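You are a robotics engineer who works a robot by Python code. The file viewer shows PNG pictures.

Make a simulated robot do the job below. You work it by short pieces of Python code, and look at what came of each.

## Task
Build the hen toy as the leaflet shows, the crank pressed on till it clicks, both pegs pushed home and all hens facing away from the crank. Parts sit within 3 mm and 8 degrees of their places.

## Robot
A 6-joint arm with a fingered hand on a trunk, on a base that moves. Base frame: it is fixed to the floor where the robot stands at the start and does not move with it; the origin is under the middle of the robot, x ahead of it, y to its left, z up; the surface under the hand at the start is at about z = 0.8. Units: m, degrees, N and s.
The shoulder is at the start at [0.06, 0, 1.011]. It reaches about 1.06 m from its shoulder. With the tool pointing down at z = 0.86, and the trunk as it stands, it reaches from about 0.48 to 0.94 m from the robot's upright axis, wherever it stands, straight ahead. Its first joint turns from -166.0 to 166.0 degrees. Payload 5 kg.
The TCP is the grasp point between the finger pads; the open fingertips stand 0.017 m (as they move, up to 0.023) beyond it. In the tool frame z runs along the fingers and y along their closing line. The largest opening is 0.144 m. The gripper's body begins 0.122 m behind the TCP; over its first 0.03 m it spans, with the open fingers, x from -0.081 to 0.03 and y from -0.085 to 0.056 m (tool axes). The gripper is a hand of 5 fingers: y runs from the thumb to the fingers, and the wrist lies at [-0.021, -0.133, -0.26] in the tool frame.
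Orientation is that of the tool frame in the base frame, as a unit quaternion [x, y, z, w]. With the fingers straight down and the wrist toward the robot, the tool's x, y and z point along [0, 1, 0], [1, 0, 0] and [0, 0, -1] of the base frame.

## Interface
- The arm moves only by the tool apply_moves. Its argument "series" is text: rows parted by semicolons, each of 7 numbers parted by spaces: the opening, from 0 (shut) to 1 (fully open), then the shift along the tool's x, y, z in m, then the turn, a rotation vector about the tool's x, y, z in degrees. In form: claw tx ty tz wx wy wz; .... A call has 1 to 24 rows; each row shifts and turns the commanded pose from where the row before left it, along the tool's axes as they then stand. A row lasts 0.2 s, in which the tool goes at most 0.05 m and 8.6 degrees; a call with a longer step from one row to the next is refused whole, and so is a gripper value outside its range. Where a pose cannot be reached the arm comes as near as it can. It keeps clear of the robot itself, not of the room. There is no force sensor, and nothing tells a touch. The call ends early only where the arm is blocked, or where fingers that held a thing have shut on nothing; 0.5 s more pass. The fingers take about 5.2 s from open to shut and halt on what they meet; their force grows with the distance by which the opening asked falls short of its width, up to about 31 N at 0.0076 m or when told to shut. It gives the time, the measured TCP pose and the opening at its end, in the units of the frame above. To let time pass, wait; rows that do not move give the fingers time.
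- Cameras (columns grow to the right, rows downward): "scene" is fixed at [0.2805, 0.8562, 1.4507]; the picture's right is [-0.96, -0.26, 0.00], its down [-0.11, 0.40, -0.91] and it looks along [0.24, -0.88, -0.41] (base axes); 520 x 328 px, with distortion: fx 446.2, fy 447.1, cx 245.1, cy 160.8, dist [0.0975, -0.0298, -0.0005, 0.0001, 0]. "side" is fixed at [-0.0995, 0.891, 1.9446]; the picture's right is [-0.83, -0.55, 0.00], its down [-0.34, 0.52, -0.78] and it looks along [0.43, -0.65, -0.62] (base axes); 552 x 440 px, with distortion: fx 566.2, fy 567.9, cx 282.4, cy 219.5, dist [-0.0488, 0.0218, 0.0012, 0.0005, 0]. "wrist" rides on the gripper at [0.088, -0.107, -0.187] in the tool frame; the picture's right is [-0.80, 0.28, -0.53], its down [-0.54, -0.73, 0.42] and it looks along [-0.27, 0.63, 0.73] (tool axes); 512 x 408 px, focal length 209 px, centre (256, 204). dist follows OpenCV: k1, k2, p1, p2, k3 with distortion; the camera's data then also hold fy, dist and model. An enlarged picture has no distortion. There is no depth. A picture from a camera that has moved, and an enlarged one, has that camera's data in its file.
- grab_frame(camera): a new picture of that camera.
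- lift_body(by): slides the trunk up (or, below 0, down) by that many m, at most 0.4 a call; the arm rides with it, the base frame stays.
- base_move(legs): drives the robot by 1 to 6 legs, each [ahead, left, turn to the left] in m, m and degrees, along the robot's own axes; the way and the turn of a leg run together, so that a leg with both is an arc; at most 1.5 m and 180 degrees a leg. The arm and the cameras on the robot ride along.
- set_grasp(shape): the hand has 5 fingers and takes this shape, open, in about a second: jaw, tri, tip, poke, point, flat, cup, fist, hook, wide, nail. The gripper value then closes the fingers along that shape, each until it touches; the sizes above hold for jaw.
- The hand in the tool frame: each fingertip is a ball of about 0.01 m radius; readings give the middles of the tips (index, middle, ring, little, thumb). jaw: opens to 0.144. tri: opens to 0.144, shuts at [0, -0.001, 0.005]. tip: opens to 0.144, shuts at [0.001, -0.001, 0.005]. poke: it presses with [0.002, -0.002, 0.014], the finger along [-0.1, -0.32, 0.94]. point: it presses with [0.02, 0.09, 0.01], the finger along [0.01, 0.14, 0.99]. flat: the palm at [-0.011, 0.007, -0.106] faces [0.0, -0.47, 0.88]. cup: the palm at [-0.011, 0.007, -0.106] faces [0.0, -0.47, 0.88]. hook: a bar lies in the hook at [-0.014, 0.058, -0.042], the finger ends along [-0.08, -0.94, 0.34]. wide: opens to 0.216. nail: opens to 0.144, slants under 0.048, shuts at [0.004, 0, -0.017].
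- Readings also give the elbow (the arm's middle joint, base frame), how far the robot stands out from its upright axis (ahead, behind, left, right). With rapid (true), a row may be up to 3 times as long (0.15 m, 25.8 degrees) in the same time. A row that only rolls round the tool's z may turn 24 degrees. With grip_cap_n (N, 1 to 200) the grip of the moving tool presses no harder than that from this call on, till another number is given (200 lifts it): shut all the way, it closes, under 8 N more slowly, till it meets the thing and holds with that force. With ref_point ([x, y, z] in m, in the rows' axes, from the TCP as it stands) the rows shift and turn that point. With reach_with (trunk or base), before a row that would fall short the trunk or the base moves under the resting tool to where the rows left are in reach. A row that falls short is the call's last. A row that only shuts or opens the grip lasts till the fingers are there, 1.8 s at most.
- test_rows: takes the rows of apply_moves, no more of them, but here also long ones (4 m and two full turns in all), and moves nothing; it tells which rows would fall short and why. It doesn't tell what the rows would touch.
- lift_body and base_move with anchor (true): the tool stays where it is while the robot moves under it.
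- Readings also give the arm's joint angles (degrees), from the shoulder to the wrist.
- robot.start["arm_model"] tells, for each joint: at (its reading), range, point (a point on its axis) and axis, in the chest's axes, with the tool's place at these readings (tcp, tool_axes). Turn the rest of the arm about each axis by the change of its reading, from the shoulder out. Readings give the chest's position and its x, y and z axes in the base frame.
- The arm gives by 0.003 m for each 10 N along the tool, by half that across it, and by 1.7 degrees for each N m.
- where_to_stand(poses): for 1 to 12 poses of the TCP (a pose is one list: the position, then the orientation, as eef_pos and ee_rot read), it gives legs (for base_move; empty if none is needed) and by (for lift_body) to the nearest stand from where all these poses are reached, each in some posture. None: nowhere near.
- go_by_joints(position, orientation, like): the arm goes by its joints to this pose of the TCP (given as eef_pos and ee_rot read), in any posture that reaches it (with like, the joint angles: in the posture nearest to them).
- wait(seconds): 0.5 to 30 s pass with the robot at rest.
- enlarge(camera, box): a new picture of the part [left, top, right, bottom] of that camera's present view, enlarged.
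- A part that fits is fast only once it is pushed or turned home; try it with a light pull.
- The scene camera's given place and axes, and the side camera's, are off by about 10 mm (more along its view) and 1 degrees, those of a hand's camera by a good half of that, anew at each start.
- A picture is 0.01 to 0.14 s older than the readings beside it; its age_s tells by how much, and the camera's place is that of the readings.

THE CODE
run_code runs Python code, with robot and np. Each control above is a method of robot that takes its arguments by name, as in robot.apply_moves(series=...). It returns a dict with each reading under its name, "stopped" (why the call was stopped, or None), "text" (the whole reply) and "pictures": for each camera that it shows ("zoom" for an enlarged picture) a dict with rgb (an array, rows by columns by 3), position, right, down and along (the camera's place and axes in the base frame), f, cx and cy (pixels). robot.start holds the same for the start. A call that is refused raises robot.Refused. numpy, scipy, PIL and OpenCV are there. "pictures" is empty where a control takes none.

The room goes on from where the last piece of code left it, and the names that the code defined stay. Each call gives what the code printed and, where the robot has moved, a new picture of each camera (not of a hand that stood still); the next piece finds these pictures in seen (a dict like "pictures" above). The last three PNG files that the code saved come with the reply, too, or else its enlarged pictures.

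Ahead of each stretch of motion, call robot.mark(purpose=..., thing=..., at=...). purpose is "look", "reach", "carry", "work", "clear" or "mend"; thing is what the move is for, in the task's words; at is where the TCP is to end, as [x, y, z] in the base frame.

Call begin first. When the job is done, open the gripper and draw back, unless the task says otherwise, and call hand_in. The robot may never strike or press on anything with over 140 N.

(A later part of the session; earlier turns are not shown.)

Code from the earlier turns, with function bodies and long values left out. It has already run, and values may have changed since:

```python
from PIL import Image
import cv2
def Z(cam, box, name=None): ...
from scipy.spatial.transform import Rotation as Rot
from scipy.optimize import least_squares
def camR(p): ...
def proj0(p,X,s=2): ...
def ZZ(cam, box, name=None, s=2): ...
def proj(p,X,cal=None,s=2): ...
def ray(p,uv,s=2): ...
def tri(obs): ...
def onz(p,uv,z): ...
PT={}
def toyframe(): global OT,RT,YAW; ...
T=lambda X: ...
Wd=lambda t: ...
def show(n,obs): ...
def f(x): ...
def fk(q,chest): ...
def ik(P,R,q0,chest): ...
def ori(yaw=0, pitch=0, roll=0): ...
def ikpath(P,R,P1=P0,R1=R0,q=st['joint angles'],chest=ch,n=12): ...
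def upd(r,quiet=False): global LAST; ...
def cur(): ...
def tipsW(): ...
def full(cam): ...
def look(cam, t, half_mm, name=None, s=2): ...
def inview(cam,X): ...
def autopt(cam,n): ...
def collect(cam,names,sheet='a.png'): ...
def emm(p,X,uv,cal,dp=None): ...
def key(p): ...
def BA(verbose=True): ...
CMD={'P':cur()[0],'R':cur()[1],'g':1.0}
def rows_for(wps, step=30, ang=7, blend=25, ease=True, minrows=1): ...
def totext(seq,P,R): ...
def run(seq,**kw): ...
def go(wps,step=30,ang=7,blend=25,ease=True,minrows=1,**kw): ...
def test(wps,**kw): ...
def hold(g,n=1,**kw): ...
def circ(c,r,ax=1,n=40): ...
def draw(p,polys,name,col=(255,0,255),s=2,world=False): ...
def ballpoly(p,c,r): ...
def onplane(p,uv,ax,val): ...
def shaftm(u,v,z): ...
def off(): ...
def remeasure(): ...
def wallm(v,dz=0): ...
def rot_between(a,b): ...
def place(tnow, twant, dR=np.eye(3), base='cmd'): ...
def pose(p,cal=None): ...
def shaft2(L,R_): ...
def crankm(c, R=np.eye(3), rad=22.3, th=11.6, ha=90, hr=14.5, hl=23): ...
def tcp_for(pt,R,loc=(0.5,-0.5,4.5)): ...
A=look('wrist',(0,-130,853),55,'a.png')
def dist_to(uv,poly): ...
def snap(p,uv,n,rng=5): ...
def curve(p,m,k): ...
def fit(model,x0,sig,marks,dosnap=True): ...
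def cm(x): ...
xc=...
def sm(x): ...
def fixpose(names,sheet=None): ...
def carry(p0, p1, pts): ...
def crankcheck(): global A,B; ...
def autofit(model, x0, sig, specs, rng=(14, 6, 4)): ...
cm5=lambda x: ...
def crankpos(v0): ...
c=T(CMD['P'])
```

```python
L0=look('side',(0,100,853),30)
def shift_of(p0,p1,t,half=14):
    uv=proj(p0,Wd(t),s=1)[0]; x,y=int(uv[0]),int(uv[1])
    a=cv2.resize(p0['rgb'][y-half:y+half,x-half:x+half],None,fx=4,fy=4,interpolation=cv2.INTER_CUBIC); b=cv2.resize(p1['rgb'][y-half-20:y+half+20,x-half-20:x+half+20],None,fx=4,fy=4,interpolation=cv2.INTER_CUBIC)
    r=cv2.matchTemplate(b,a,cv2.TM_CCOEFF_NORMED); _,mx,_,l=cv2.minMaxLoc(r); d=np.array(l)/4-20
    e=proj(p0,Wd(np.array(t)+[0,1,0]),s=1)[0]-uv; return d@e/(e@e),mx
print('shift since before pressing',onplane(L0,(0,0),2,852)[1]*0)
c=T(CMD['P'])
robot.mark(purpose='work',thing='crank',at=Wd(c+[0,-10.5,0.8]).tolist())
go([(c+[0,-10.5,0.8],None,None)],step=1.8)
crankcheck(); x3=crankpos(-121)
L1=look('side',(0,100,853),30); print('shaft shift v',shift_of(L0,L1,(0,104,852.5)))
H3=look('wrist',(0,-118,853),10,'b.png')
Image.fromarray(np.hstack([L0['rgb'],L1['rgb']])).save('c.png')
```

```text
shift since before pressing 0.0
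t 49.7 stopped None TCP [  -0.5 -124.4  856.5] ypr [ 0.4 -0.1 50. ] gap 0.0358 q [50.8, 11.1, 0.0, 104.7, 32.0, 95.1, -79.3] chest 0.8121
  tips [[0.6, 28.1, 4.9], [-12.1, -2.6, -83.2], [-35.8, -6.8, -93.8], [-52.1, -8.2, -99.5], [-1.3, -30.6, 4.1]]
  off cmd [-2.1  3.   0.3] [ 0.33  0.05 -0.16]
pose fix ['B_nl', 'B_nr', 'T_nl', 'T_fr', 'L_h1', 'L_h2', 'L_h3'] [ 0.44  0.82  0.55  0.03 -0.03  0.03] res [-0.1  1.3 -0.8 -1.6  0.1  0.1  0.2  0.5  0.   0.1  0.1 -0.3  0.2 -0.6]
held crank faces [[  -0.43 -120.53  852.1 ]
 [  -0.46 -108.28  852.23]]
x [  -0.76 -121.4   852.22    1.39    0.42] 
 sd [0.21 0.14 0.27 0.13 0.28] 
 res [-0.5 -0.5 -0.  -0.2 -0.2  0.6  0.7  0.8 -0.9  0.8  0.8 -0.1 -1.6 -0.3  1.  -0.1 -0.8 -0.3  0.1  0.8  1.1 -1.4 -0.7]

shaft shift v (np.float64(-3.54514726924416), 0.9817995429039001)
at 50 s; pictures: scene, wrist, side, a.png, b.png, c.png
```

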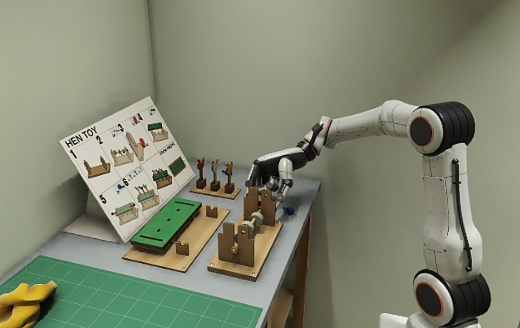

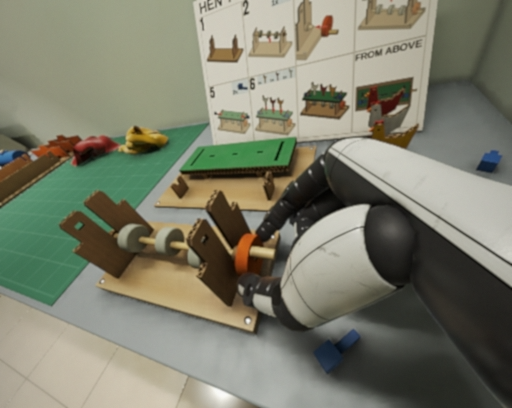

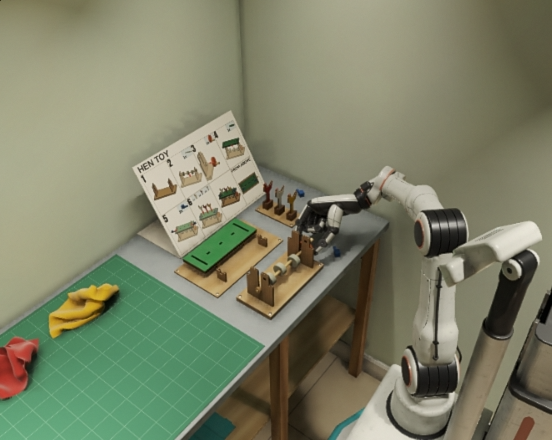

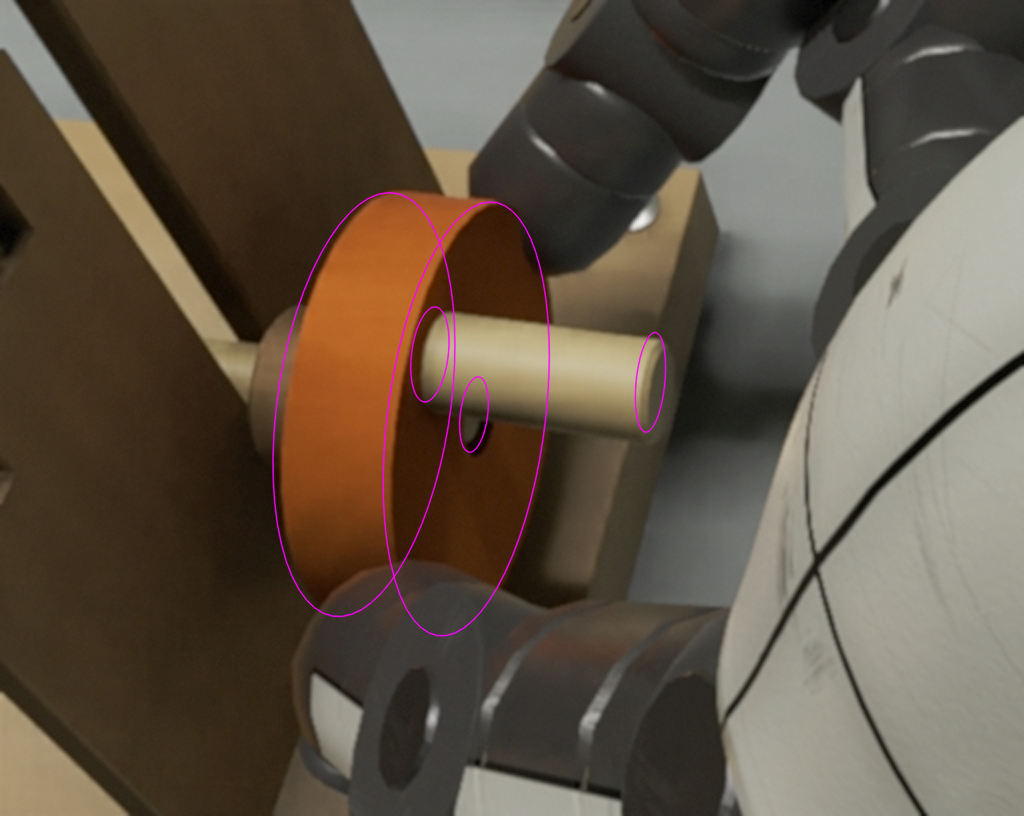

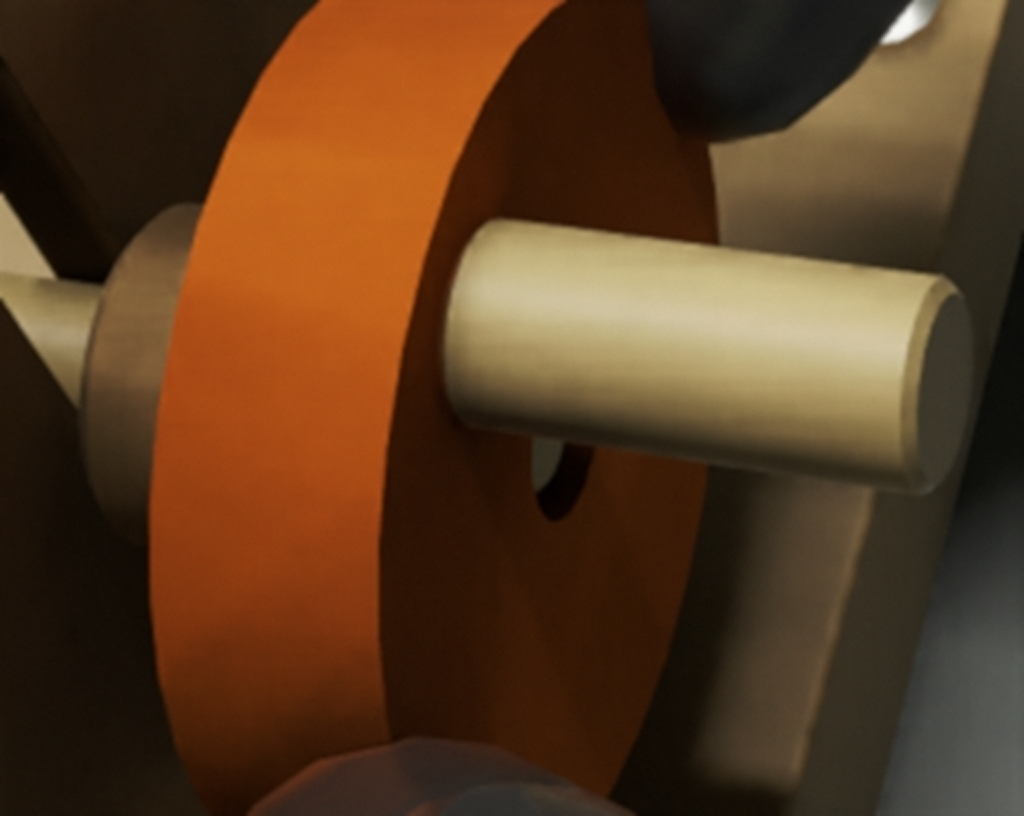

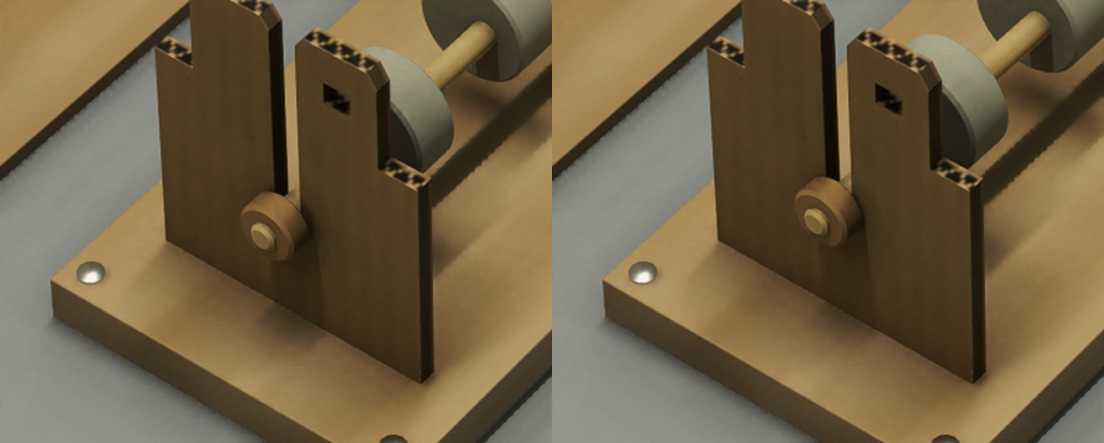

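```python
c=T(CMD['P'])
robot.mark(purpose='clear',thing='crank',at=Wd((5,-150,940)).tolist())
seq=rows_for([(c+[-0.7,3.3,0],None,None)],step=1.7); seq+=[(seq[-1][0],seq[-1][1],0.43)]
run(seq)
L2=look('side',(0,0,853),120,'a.png'); L3=look('scene',(0,60,860),70,'b.png'); H4=look('wrist',(0,-118,853),40,'c.png')
```

```text
t 51.8 stopped None TCP [   0.3 -122.2  857.2] ypr [-0.  -0.1 50. ] gap 0.0602 q [50.7, 10.7, 0.0, 105.2, 32.3, 94.6, -79.0] chest 0.8122
  tips [[0.3, 40.5, 6.5], [-11.9, -5.3, -67.4], [-35.4, -10.1, -79.8], [-52.3, -11.4, -88.7], [-0.1, -42.0, 4.2]]
  off cmd [-0.7  1.9  1. ] [0.05 0.05 0.07]
at 52 s; pictures: scene, wrist, side, a.png, b.png, c.png
```

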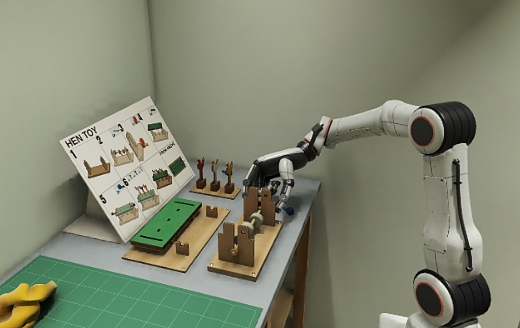

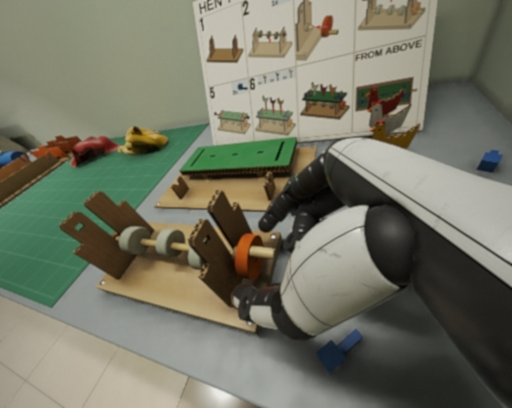

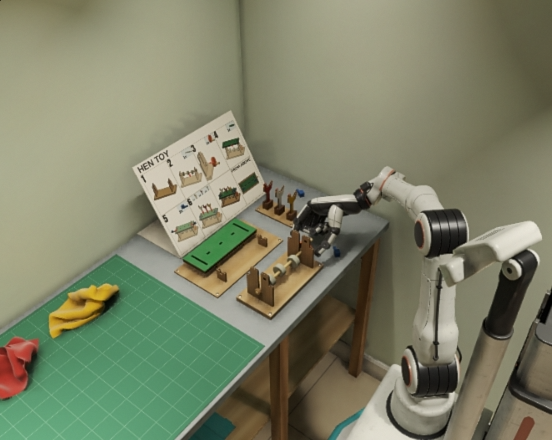

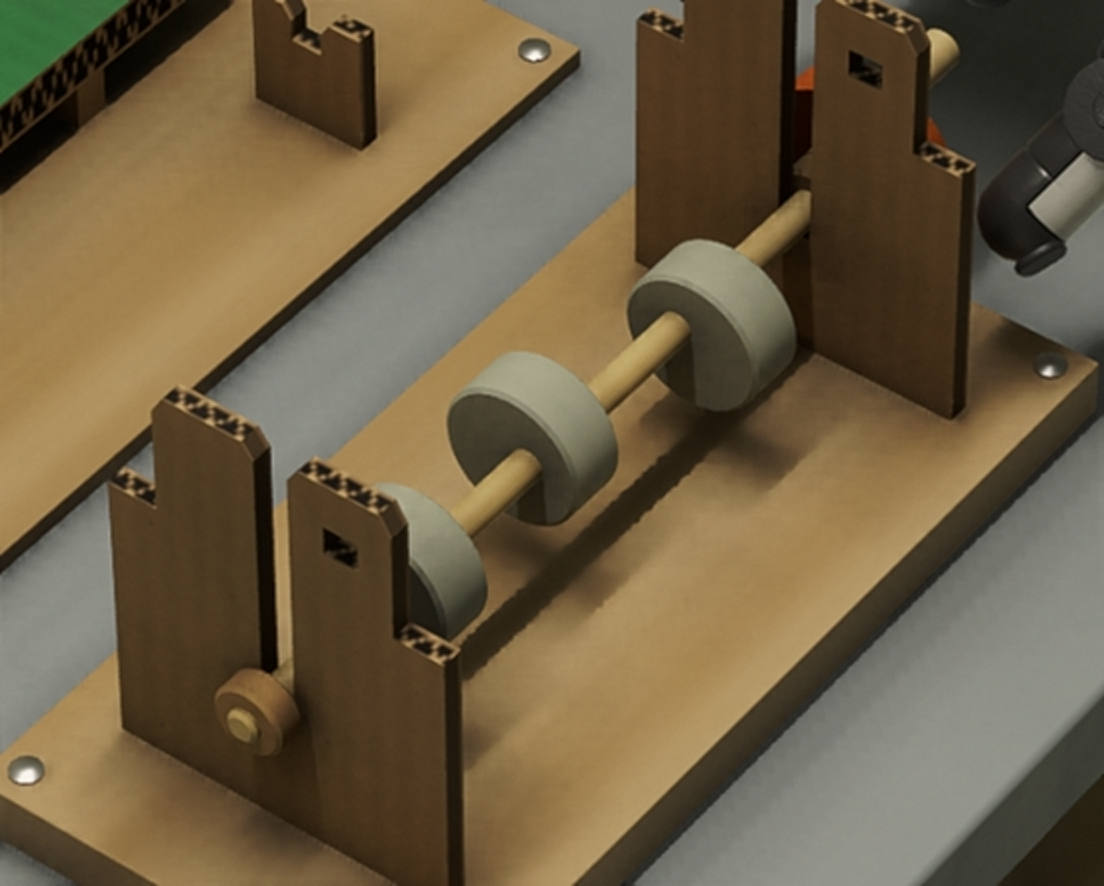

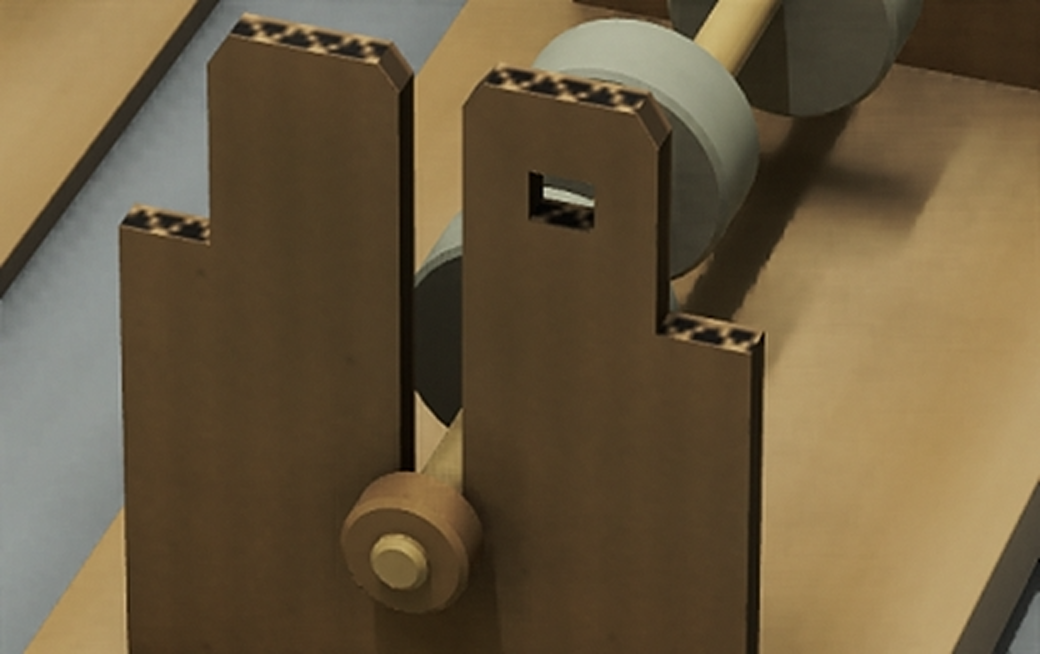

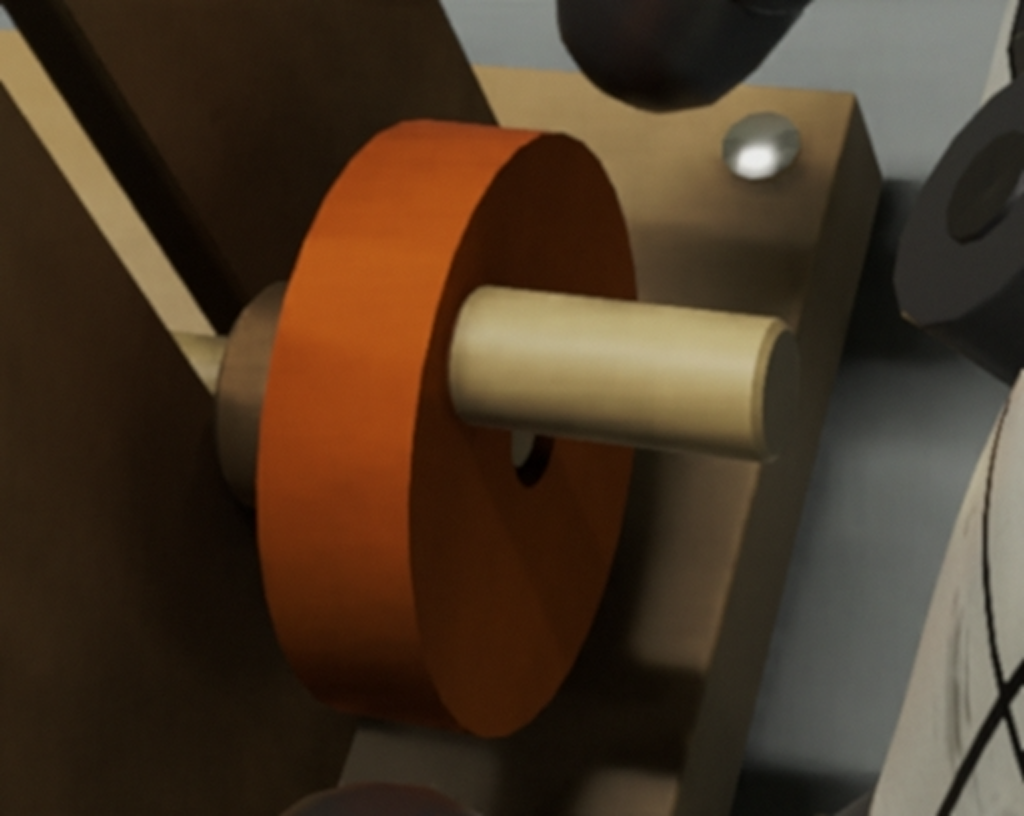

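```python
robot.mark(purpose='reach',thing='green lid',at=Wd((224,2,833)).tolist())
wp=[((8,-142,905),ori(0,0,42),0.5),((50,-135,975),ori(0,0,20),0.7),((190,-15,960),ori(),0.95),((224,2,885),ori(),1.0)]
seq=rows_for(wp,step=24,ang=6,blend=50); print(np.round([np.r_[T(s[0]),s[2]*100] for s in seq])); test(wp,step=24,ang=6,blend=50)
run(seq,grip_cap_n=15)
upd(robot.set_grasp(shape='tri')); CMD['g']=1.0
fixpose(['T_nl','T_fl','L_h1','B_fl','T_nr'])
A=look('wrist',(224,20,840),130,'a.png');B=look('side',(224,0,860),130,'b.png');C=look('scene',(224,0,860),130,'c.png')
for n in ['L_nl','L_fl','L_nr','L_fr','L_h1','L_h2','L_h3']: print(n,T(PT[n]))
print(T(tipsW()))
```

```text
[[   3. -128.  868.   45.]
 [   6. -136.  890.   48.]
 [  12. -140.  910.   52.]
 [  22. -140.  929.   57.]
 [  33. -138.  947.   62.]
 [  46. -133.  961.   67.]
 [  60. -124.  969.   72.]
 [  76. -112.  972.   75.]
 [  94.  -97.  970.   78.]
 [ 111.  -82.  968.   81.]
 [ 129.  -67.  967.   84.]
 [ 147.  -52.  965.   87.]
 [ 164.  -37.  962.   90.]
 [ 180.  -25.  956.   94.]
 [ 193.  -15.  945.   96.]
 [ 204.   -8.  928.   97.]
 [ 214.   -3.  908.   98.]
 [ 221.    0.  892.  100.]
 [ 224.    2.  885.  100.]]
rows 19 q end [  8.  18.   0.  76. -12.  57. -21.] max dq [4. 2. 0. 3. 4. 3. 4.] min|q5| 57.0 wrist min v,z [-336. 1026.]
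every row is in reach
fingertips at the last pose, as now bent (base frame): [[0.789, -0.067, 0.879], [0.742, -0.076, 0.952], [0.736, -0.098, 0.965], [0.733, -0.115, 0.974], [0.706, -0.062, 0.881]]
t 56.8 stopped None TCP [222.7   2.1 884.6] ypr [ 0.1 -0.2 -0. ] gap 0.1319 q [7.9, 18.1, 0.0, 75.9, -12.0, 57.5, -21.0] chest 0.8122
  tips [[0.0, 80.9, 4.2], [-11.9, -5.3, -67.4], [-34.6, -10.6, -78.4], [-50.9, -10.8, -87.5], [-0.1, -82.5, 3.2]]
  off cmd [-1.3  0.1 -0.4] [ 0.16 -0.01 -0.06]
t 58.3 stopped None TCP [222.7   2.1 884.5] ypr [ 0.1 -0.2 -0. ] gap 0.133 q [7.9, 18.1, 0.0, 75.9, -11.9, 57.5, -21.1] chest 0.8122
  tips [[12.9, 81.1, 4.7], [-11.6, 73.6, 6.8], [-34.6, -10.6, -78.4], [-50.9, -10.8, -87.5], [-0.1, -82.5, 3.2]]
pose fix ['T_nl', 'T_fl', 'L_h1'] [ 1.03  0.19  0.35  0.03 -0.1  -0.03] res [-0.2 -0.4 -0.2  0.2  0.6 -0.1]
L_nl [180.3389 115.7869 834.6229]
L_fl [268.3314 116.2806 834.6222]
L_nr [ 180.5649 -115.4297  834.7321]
L_fr [ 268.1296 -115.7458  834.6623]
L_h1 [224.9236  54.1952 834.757 ]
L_h2 [225.0045   0.1713 834.7274]
L_h3 [225.0202 -53.9071 834.7088]
[[303.7545  15.0716 879.5697]
 [296.2753  -9.4368 877.493 ]
 [212.3417 -32.521  962.9327]
 [212.1852 -48.8204 972.0346]
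 [140.1737   1.8929 881.5332]]
at 73 s; pictures: scene, wrist, side, a.png, b.png, c.png
```

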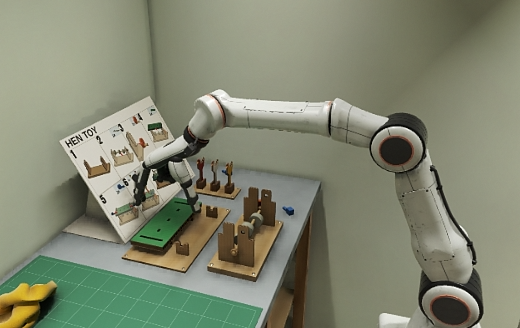

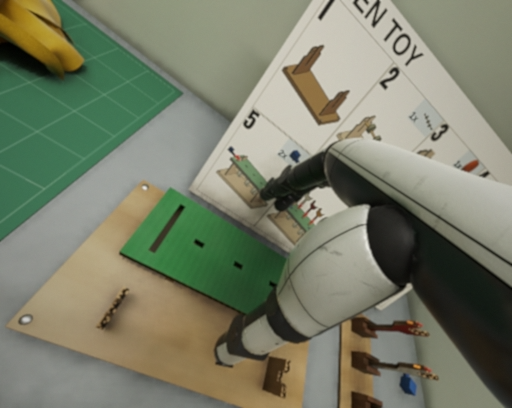

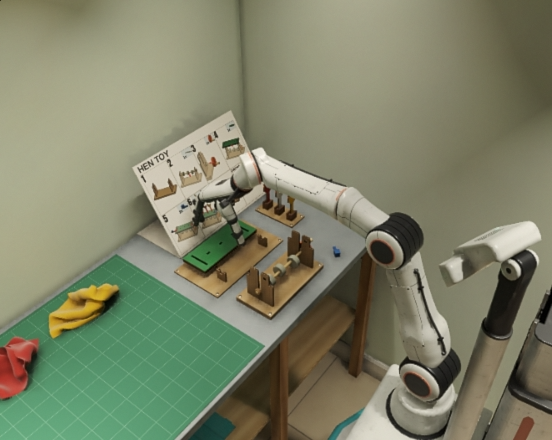

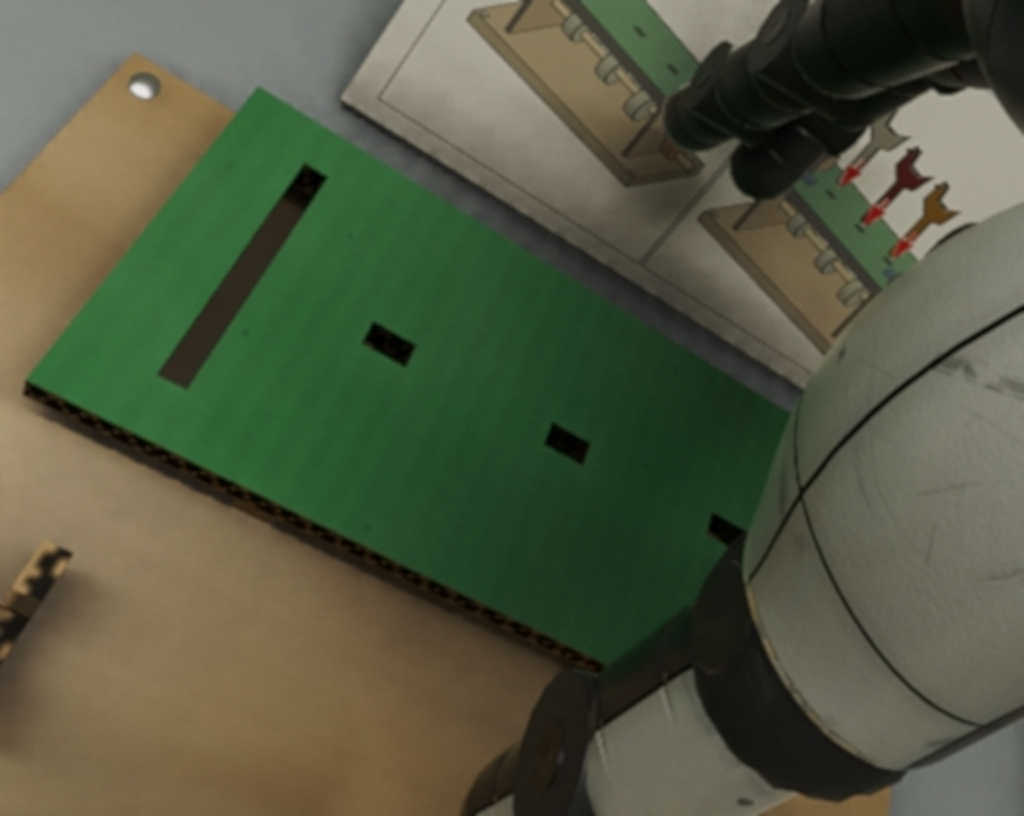

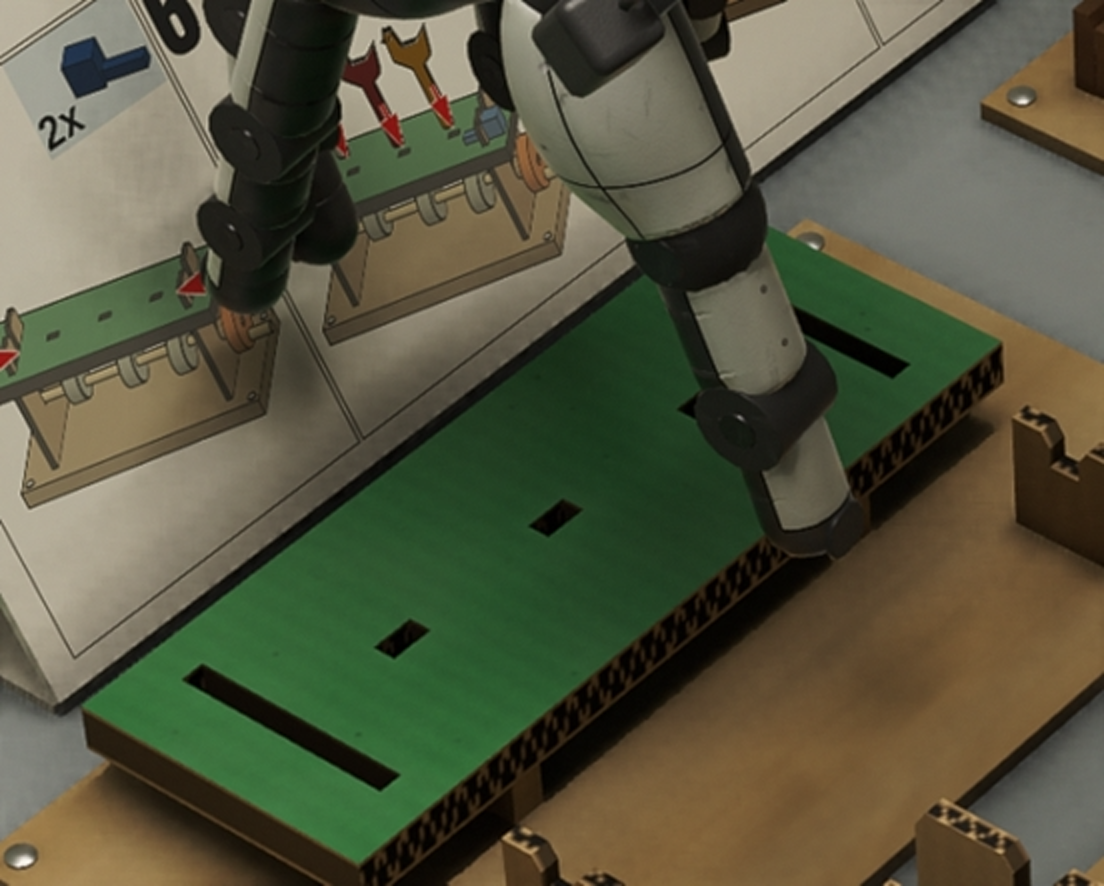

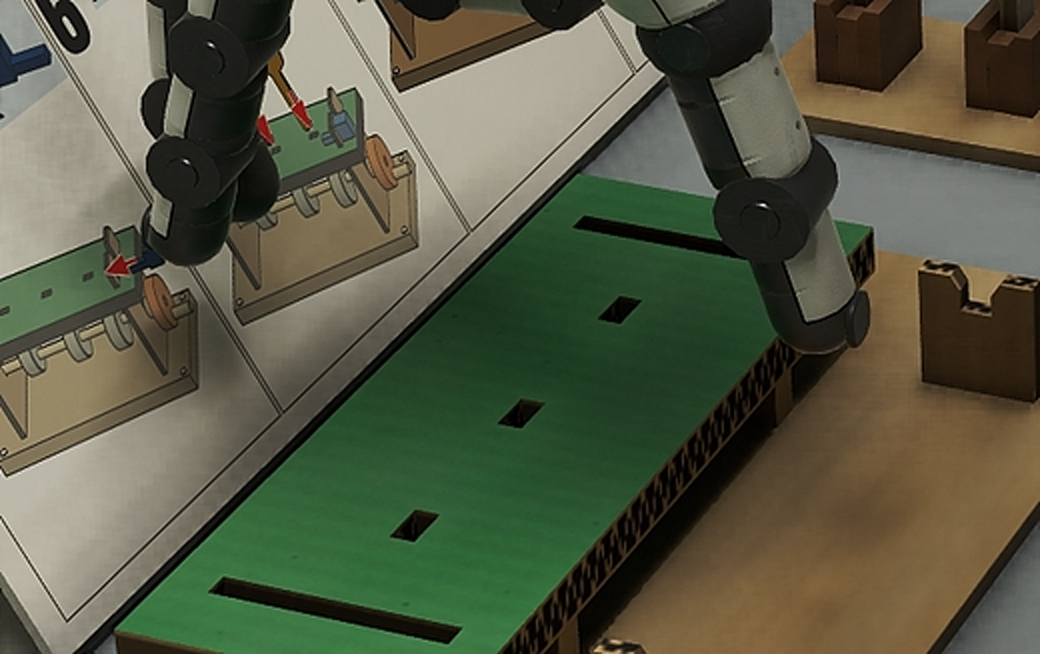

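```python
AL0=A
for uv in [(257,86),(25,379),(303,163),(328,178),(158,374),(187,390)]: print(np.round(onplane(A,uv,2,834.7),1))
seq=rows_for([((225,0.5,865),None,0.73),((225.3,0,833),None,0.72)],step=6)
run(seq); print(T(tipsW()))
```

```text
[268.7 116.4 834.7]
[180.9 116.3 834.7]
[256.2  96.  834.7]
[256.2  88.7 834.7]
[193.5  95.6 834.7]
[193.3  88.7 834.7]
t 77.3 stopped None TCP [223.4   0.5 832.3] ypr [ 0.1 -0.2 -0. ] gap 0.1051 q [8.1, 18.4, 0.0, 82.7, -8.9, 49.1, -19.5] chest 0.8122
  tips [[11.9, 62.3, 6.0], [-11.7, 62.1, 4.4], [-34.6, -10.6, -78.4], [-52.1, -10.2, -87.4], [0.3, -63.3, 4.1]]
  off cmd [-1.9  0.5 -0.7] [ 0.16 -0.01 -0.06]
[[285.652   12.4921 826.1229]
 [285.4823 -11.1079 827.7255]
 [213.0417 -34.0799 910.7327]
 [213.4862 -51.5786 919.7331]
 [160.0706   0.755  828.3789]]
at 77 s; pictures: scene, wrist, side
```

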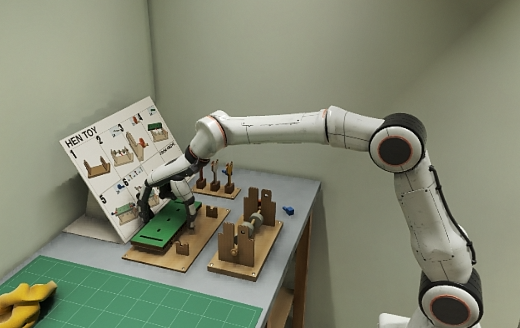

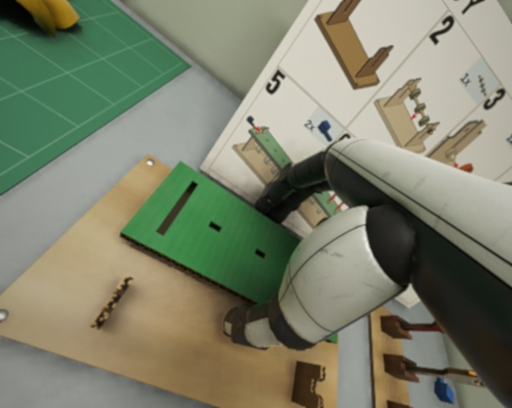

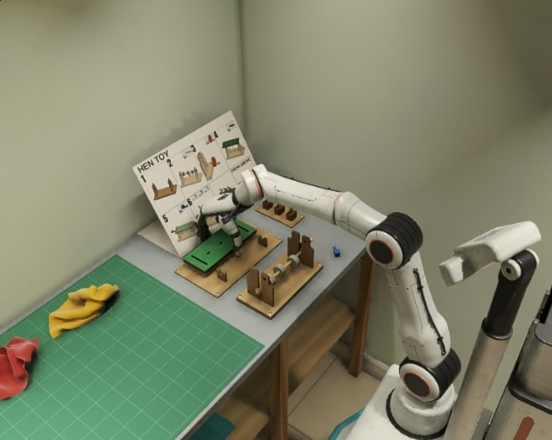

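```python
hold(0,1,grip_cap_n=16)
robot.mark(purpose='carry',thing='green lid',at=Wd((0,0,900)).tolist())
c=T(CMD['P'])
go([(c+[-3,0,35],None,None)],step=9)
fixpose(['T_nl','T_fl','T_nr'])
A=look('wrist',(222,40,865),110,'a.png');B=look('side',(222,0,865),130,'b.png');C=look('scene',(222,0,865),130,'c.png')
```

```text
t 79.2 stopped None TCP [223.5   0.4 832.3] ypr [ 0.1 -0.2 -0. ] gap 0.081 q [8.1, 18.4, 0.0, 82.7, -8.9, 49.1, -19.5] chest 0.8121
  tips [[11.7, 50.4, 5.7], [-11.9, 50.1, 5.4], [-35.0, -10.4, -87.4], [-51.6, -10.0, -95.1], [1.2, -54.0, 4.4]]
  off cmd [-1.8  0.4 -0.7] [ 0.16 -0.01 -0.06]
t 80.9 stopped None TCP [220.3   1.2 868.9] ypr [ 0.1 -0.1  0.1] gap 0.0811 q [8.1, 17.5, 0.0, 79.0, -10.8, 54.5, -20.6] chest 0.8121
  tips [[11.7, 50.4, 5.7], [-11.9, 50.1, 5.4], [-35.9, -5.2, -92.8], [-53.1, -8.0, -101.6], [0.4, -53.4, 4.6]]
  off cmd [-2.   1.2  0.9] [ 0.08  0.08 -0.06]
pose fix ['T_nl', 'T_fl'] [ 0.11 -0.08 -0.05 -0.01 -0.01 -0.01] res [ 0. -0. -0.  0.]
at 81 s; pictures: scene, wrist, side, a.png, b.png, c.png
```

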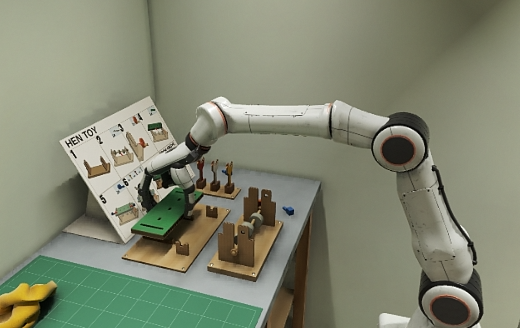

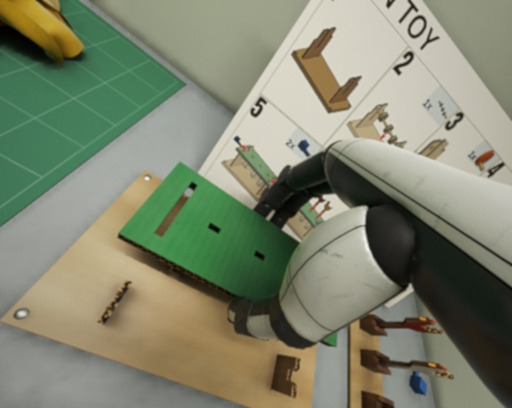

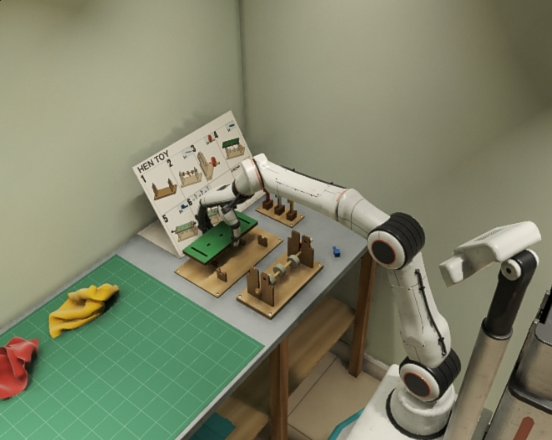

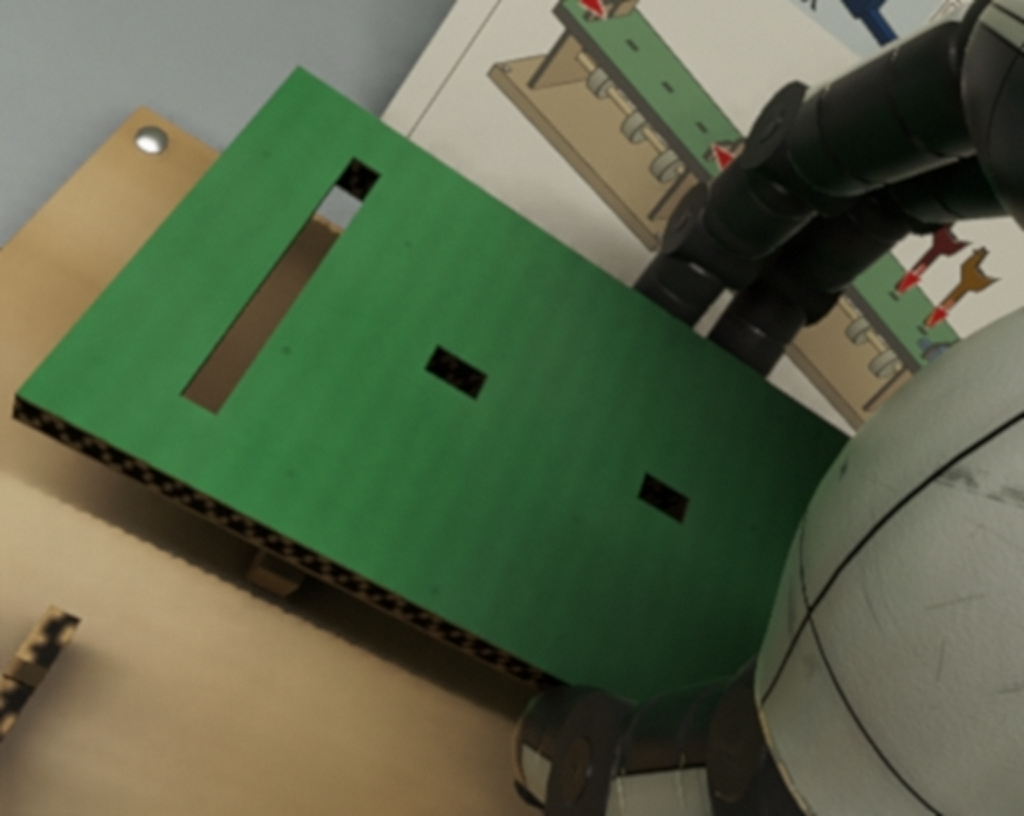

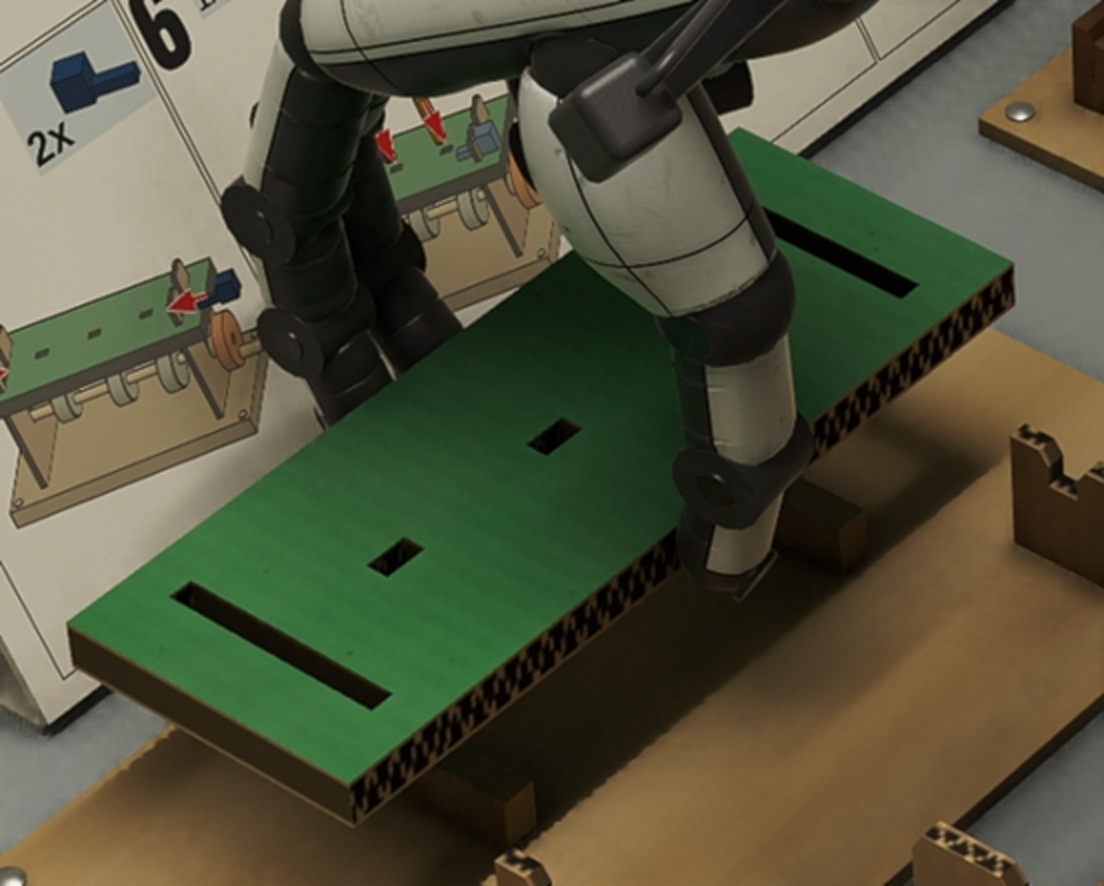

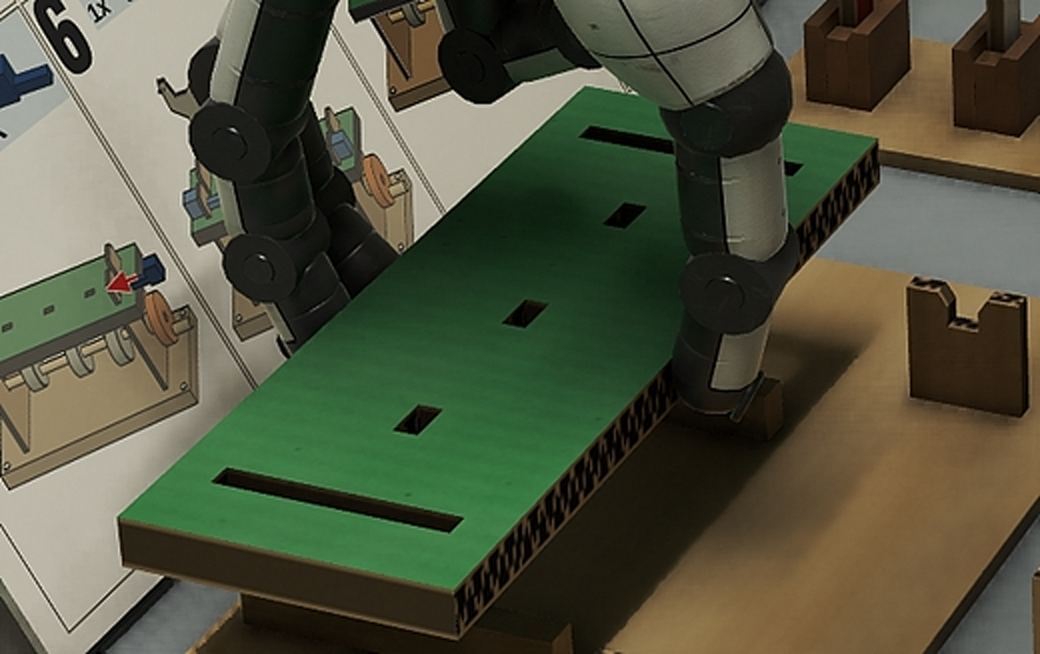

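```python
def rect(u,v0,v1,z=0): return np.array([(-u,v0,z),(u,v0,z),(u,v1,z),(-u,v1,z),(-u,v0,z)],float)
LP=dict(fl=(44,116.1,0),nl=(-44,116.1,0),nr=(-44,-116.1,0),fr=(44,-116.1,0),s1=(31.4,95.7,0),s2=(31.4,88.6,0),s3=(-31.4,95.7,0),s4=(-31.4,88.6,0),h1=(0,54.05,0),h2=(0,0,0),h3=(0,-54.05,0),r3=(-31.4,-95.7,0),r4=(-31.4,-88.6,0),r1=(31.4,-95.7,0),r2=(31.4,-88.6,0))
def xf(x,q): return np.array(q,float)@Rot.from_euler('xyz',x[3:6],degrees=True).as_matrix().T+x[:3]
def lidm(x): return [xf(x,q) for q in [rect(44,-116.1,116.1),rect(31.4,88.6,95.7),rect(31.4,-88.6,-95.7)]+[rect(3.3,v-5.9,v+5.9) for v in (54.05,0,-54.05)]]
def pnp(pts,obs,x0,sig=(20,20,20,20,20,20)):
    x0=np.array(x0,float)
    def res(x): return np.r_[np.concatenate([proj(p,Wd(xf(x,pts[n])))[0]-uv for p,d in obs for n,uv in d.items()]),(x-x0)/sig]
    s=least_squares(res,x0,loss='soft_l1'); print('pose',np.round(s.x,2),'sd',np.round(np.sqrt(np.diag(np.linalg.inv(s.jac.T@s.jac))),2),'\nres',np.round(np.linalg.norm(s.fun[:-6].reshape(-1,2),axis=1),1)); return s.x
xl=pnp(LP,[(A,dict(fl=(298,65),nl=(15,395),s1=(353,156),s2=(381,175),s3=(180,395),s4=(216,415),h1=(456,372),h2=(663,497))),
(B,dict(fl=(67,625),nl=(351,787),nr=(1015,265),fr=(738,127),s1=(170,596),s2=(190,581),s3=(372,710),s4=(392,694),h1=(396,557),h2=(554,436),r3=(919,286),r4=(903,299))),
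(C,dict(fl=(117,518),nl=(456,591),nr=(879,139),fr=(586,86),s1=(210,481),s2=(224,467),s3=(452,532),s4=(464,518),h1=(418,420),h2=(525,314),h3=(625,215),r1=(590,126),r2=(579,137)))],[222,1,871,0,0,0])
AL=A; ML=lidm(xl); XL0=xl.copy()
tp,Rl=place(xl[:3],(0,0,941),Rot.from_euler('xyz',xl[3:],degrees=True).as_matrix().T,'cur'); print(tp)
c=T(CMD['P'])
go([((c[0]-45,c[1],962),None,None),(tp+[15,0,22],Rl,None),(tp+[0.4,0,0.6],Rl,None)],step=22,blend=45)
fixpose(['T_nl','T_fl','B_nl','B_nr'])
def heldpose(p0,p1,x):
    q=carry(p0,p1,xf(x,np.vstack([np.zeros(3),np.eye(3)]))); return np.r_[q[0],Rot.from_matrix((q[1:]-q[0]).T).as_euler('xyz',degrees=True)]
A=look('wrist',(0,80,930),70);B=look('side',(0,0,925),130);C=look('scene',(0,0,925),130)
x=heldpose(AL,A,XL0); print(x)
draw(A,lidm(x),'a.png');draw(B,lidm(x),'b.png');draw(C,lidm(x),'c.png')
```

```text
pose [219.44   0.82 869.52   0.39  -0.41  -0.38] sd [0.08 0.07 0.1  0.05 0.14 0.04] 
res [0.1 0.6 1.2 0.8 1.1 0.4 1.4 1.9 3.4 3.4 2.3 0.7 1.1 1.6 1.6 0.8 0.4 1.1 0.9 2.8 2.4 2.1 1.1 1.7 1.6 3.5 3.3 0.3 0.4 0.5 0.9 0.9 0.5]
[  0.8864   0.4154 940.3759]
t 84.9 stopped None TCP [  1.    0.4 941.6] ypr [ 0.4 -0.7 -0.4] gap 0.0806 q [10.7, -17.7, 0.0, 107.1, -12.4, 63.9, -26.5] chest 0.8102
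  tips [[12.2, 50.3, 5.0], [-12.8, 49.8, 4.7], [-35.9, -5.2, -92.8], [-53.1, -8.0, -101.6], [0.4, -53.4, 4.6]]
  off cmd [-0.2 -0.1  0.6] [ 0.22 -0.12  0.05]
pose fix ['T_fl', 'B_nl', 'B_nr'] [-0.29 -0.14  0.22 -0.04  0.01 -0.02] res [ 0.2 -0.  -0.2  0.2  0.1 -0.1]
[ -1.0006   0.5259 942.9933  -0.0684   0.1311   0.0073]
at 85 s; pictures: scene, wrist, side, a.png, b.png, c.png
```

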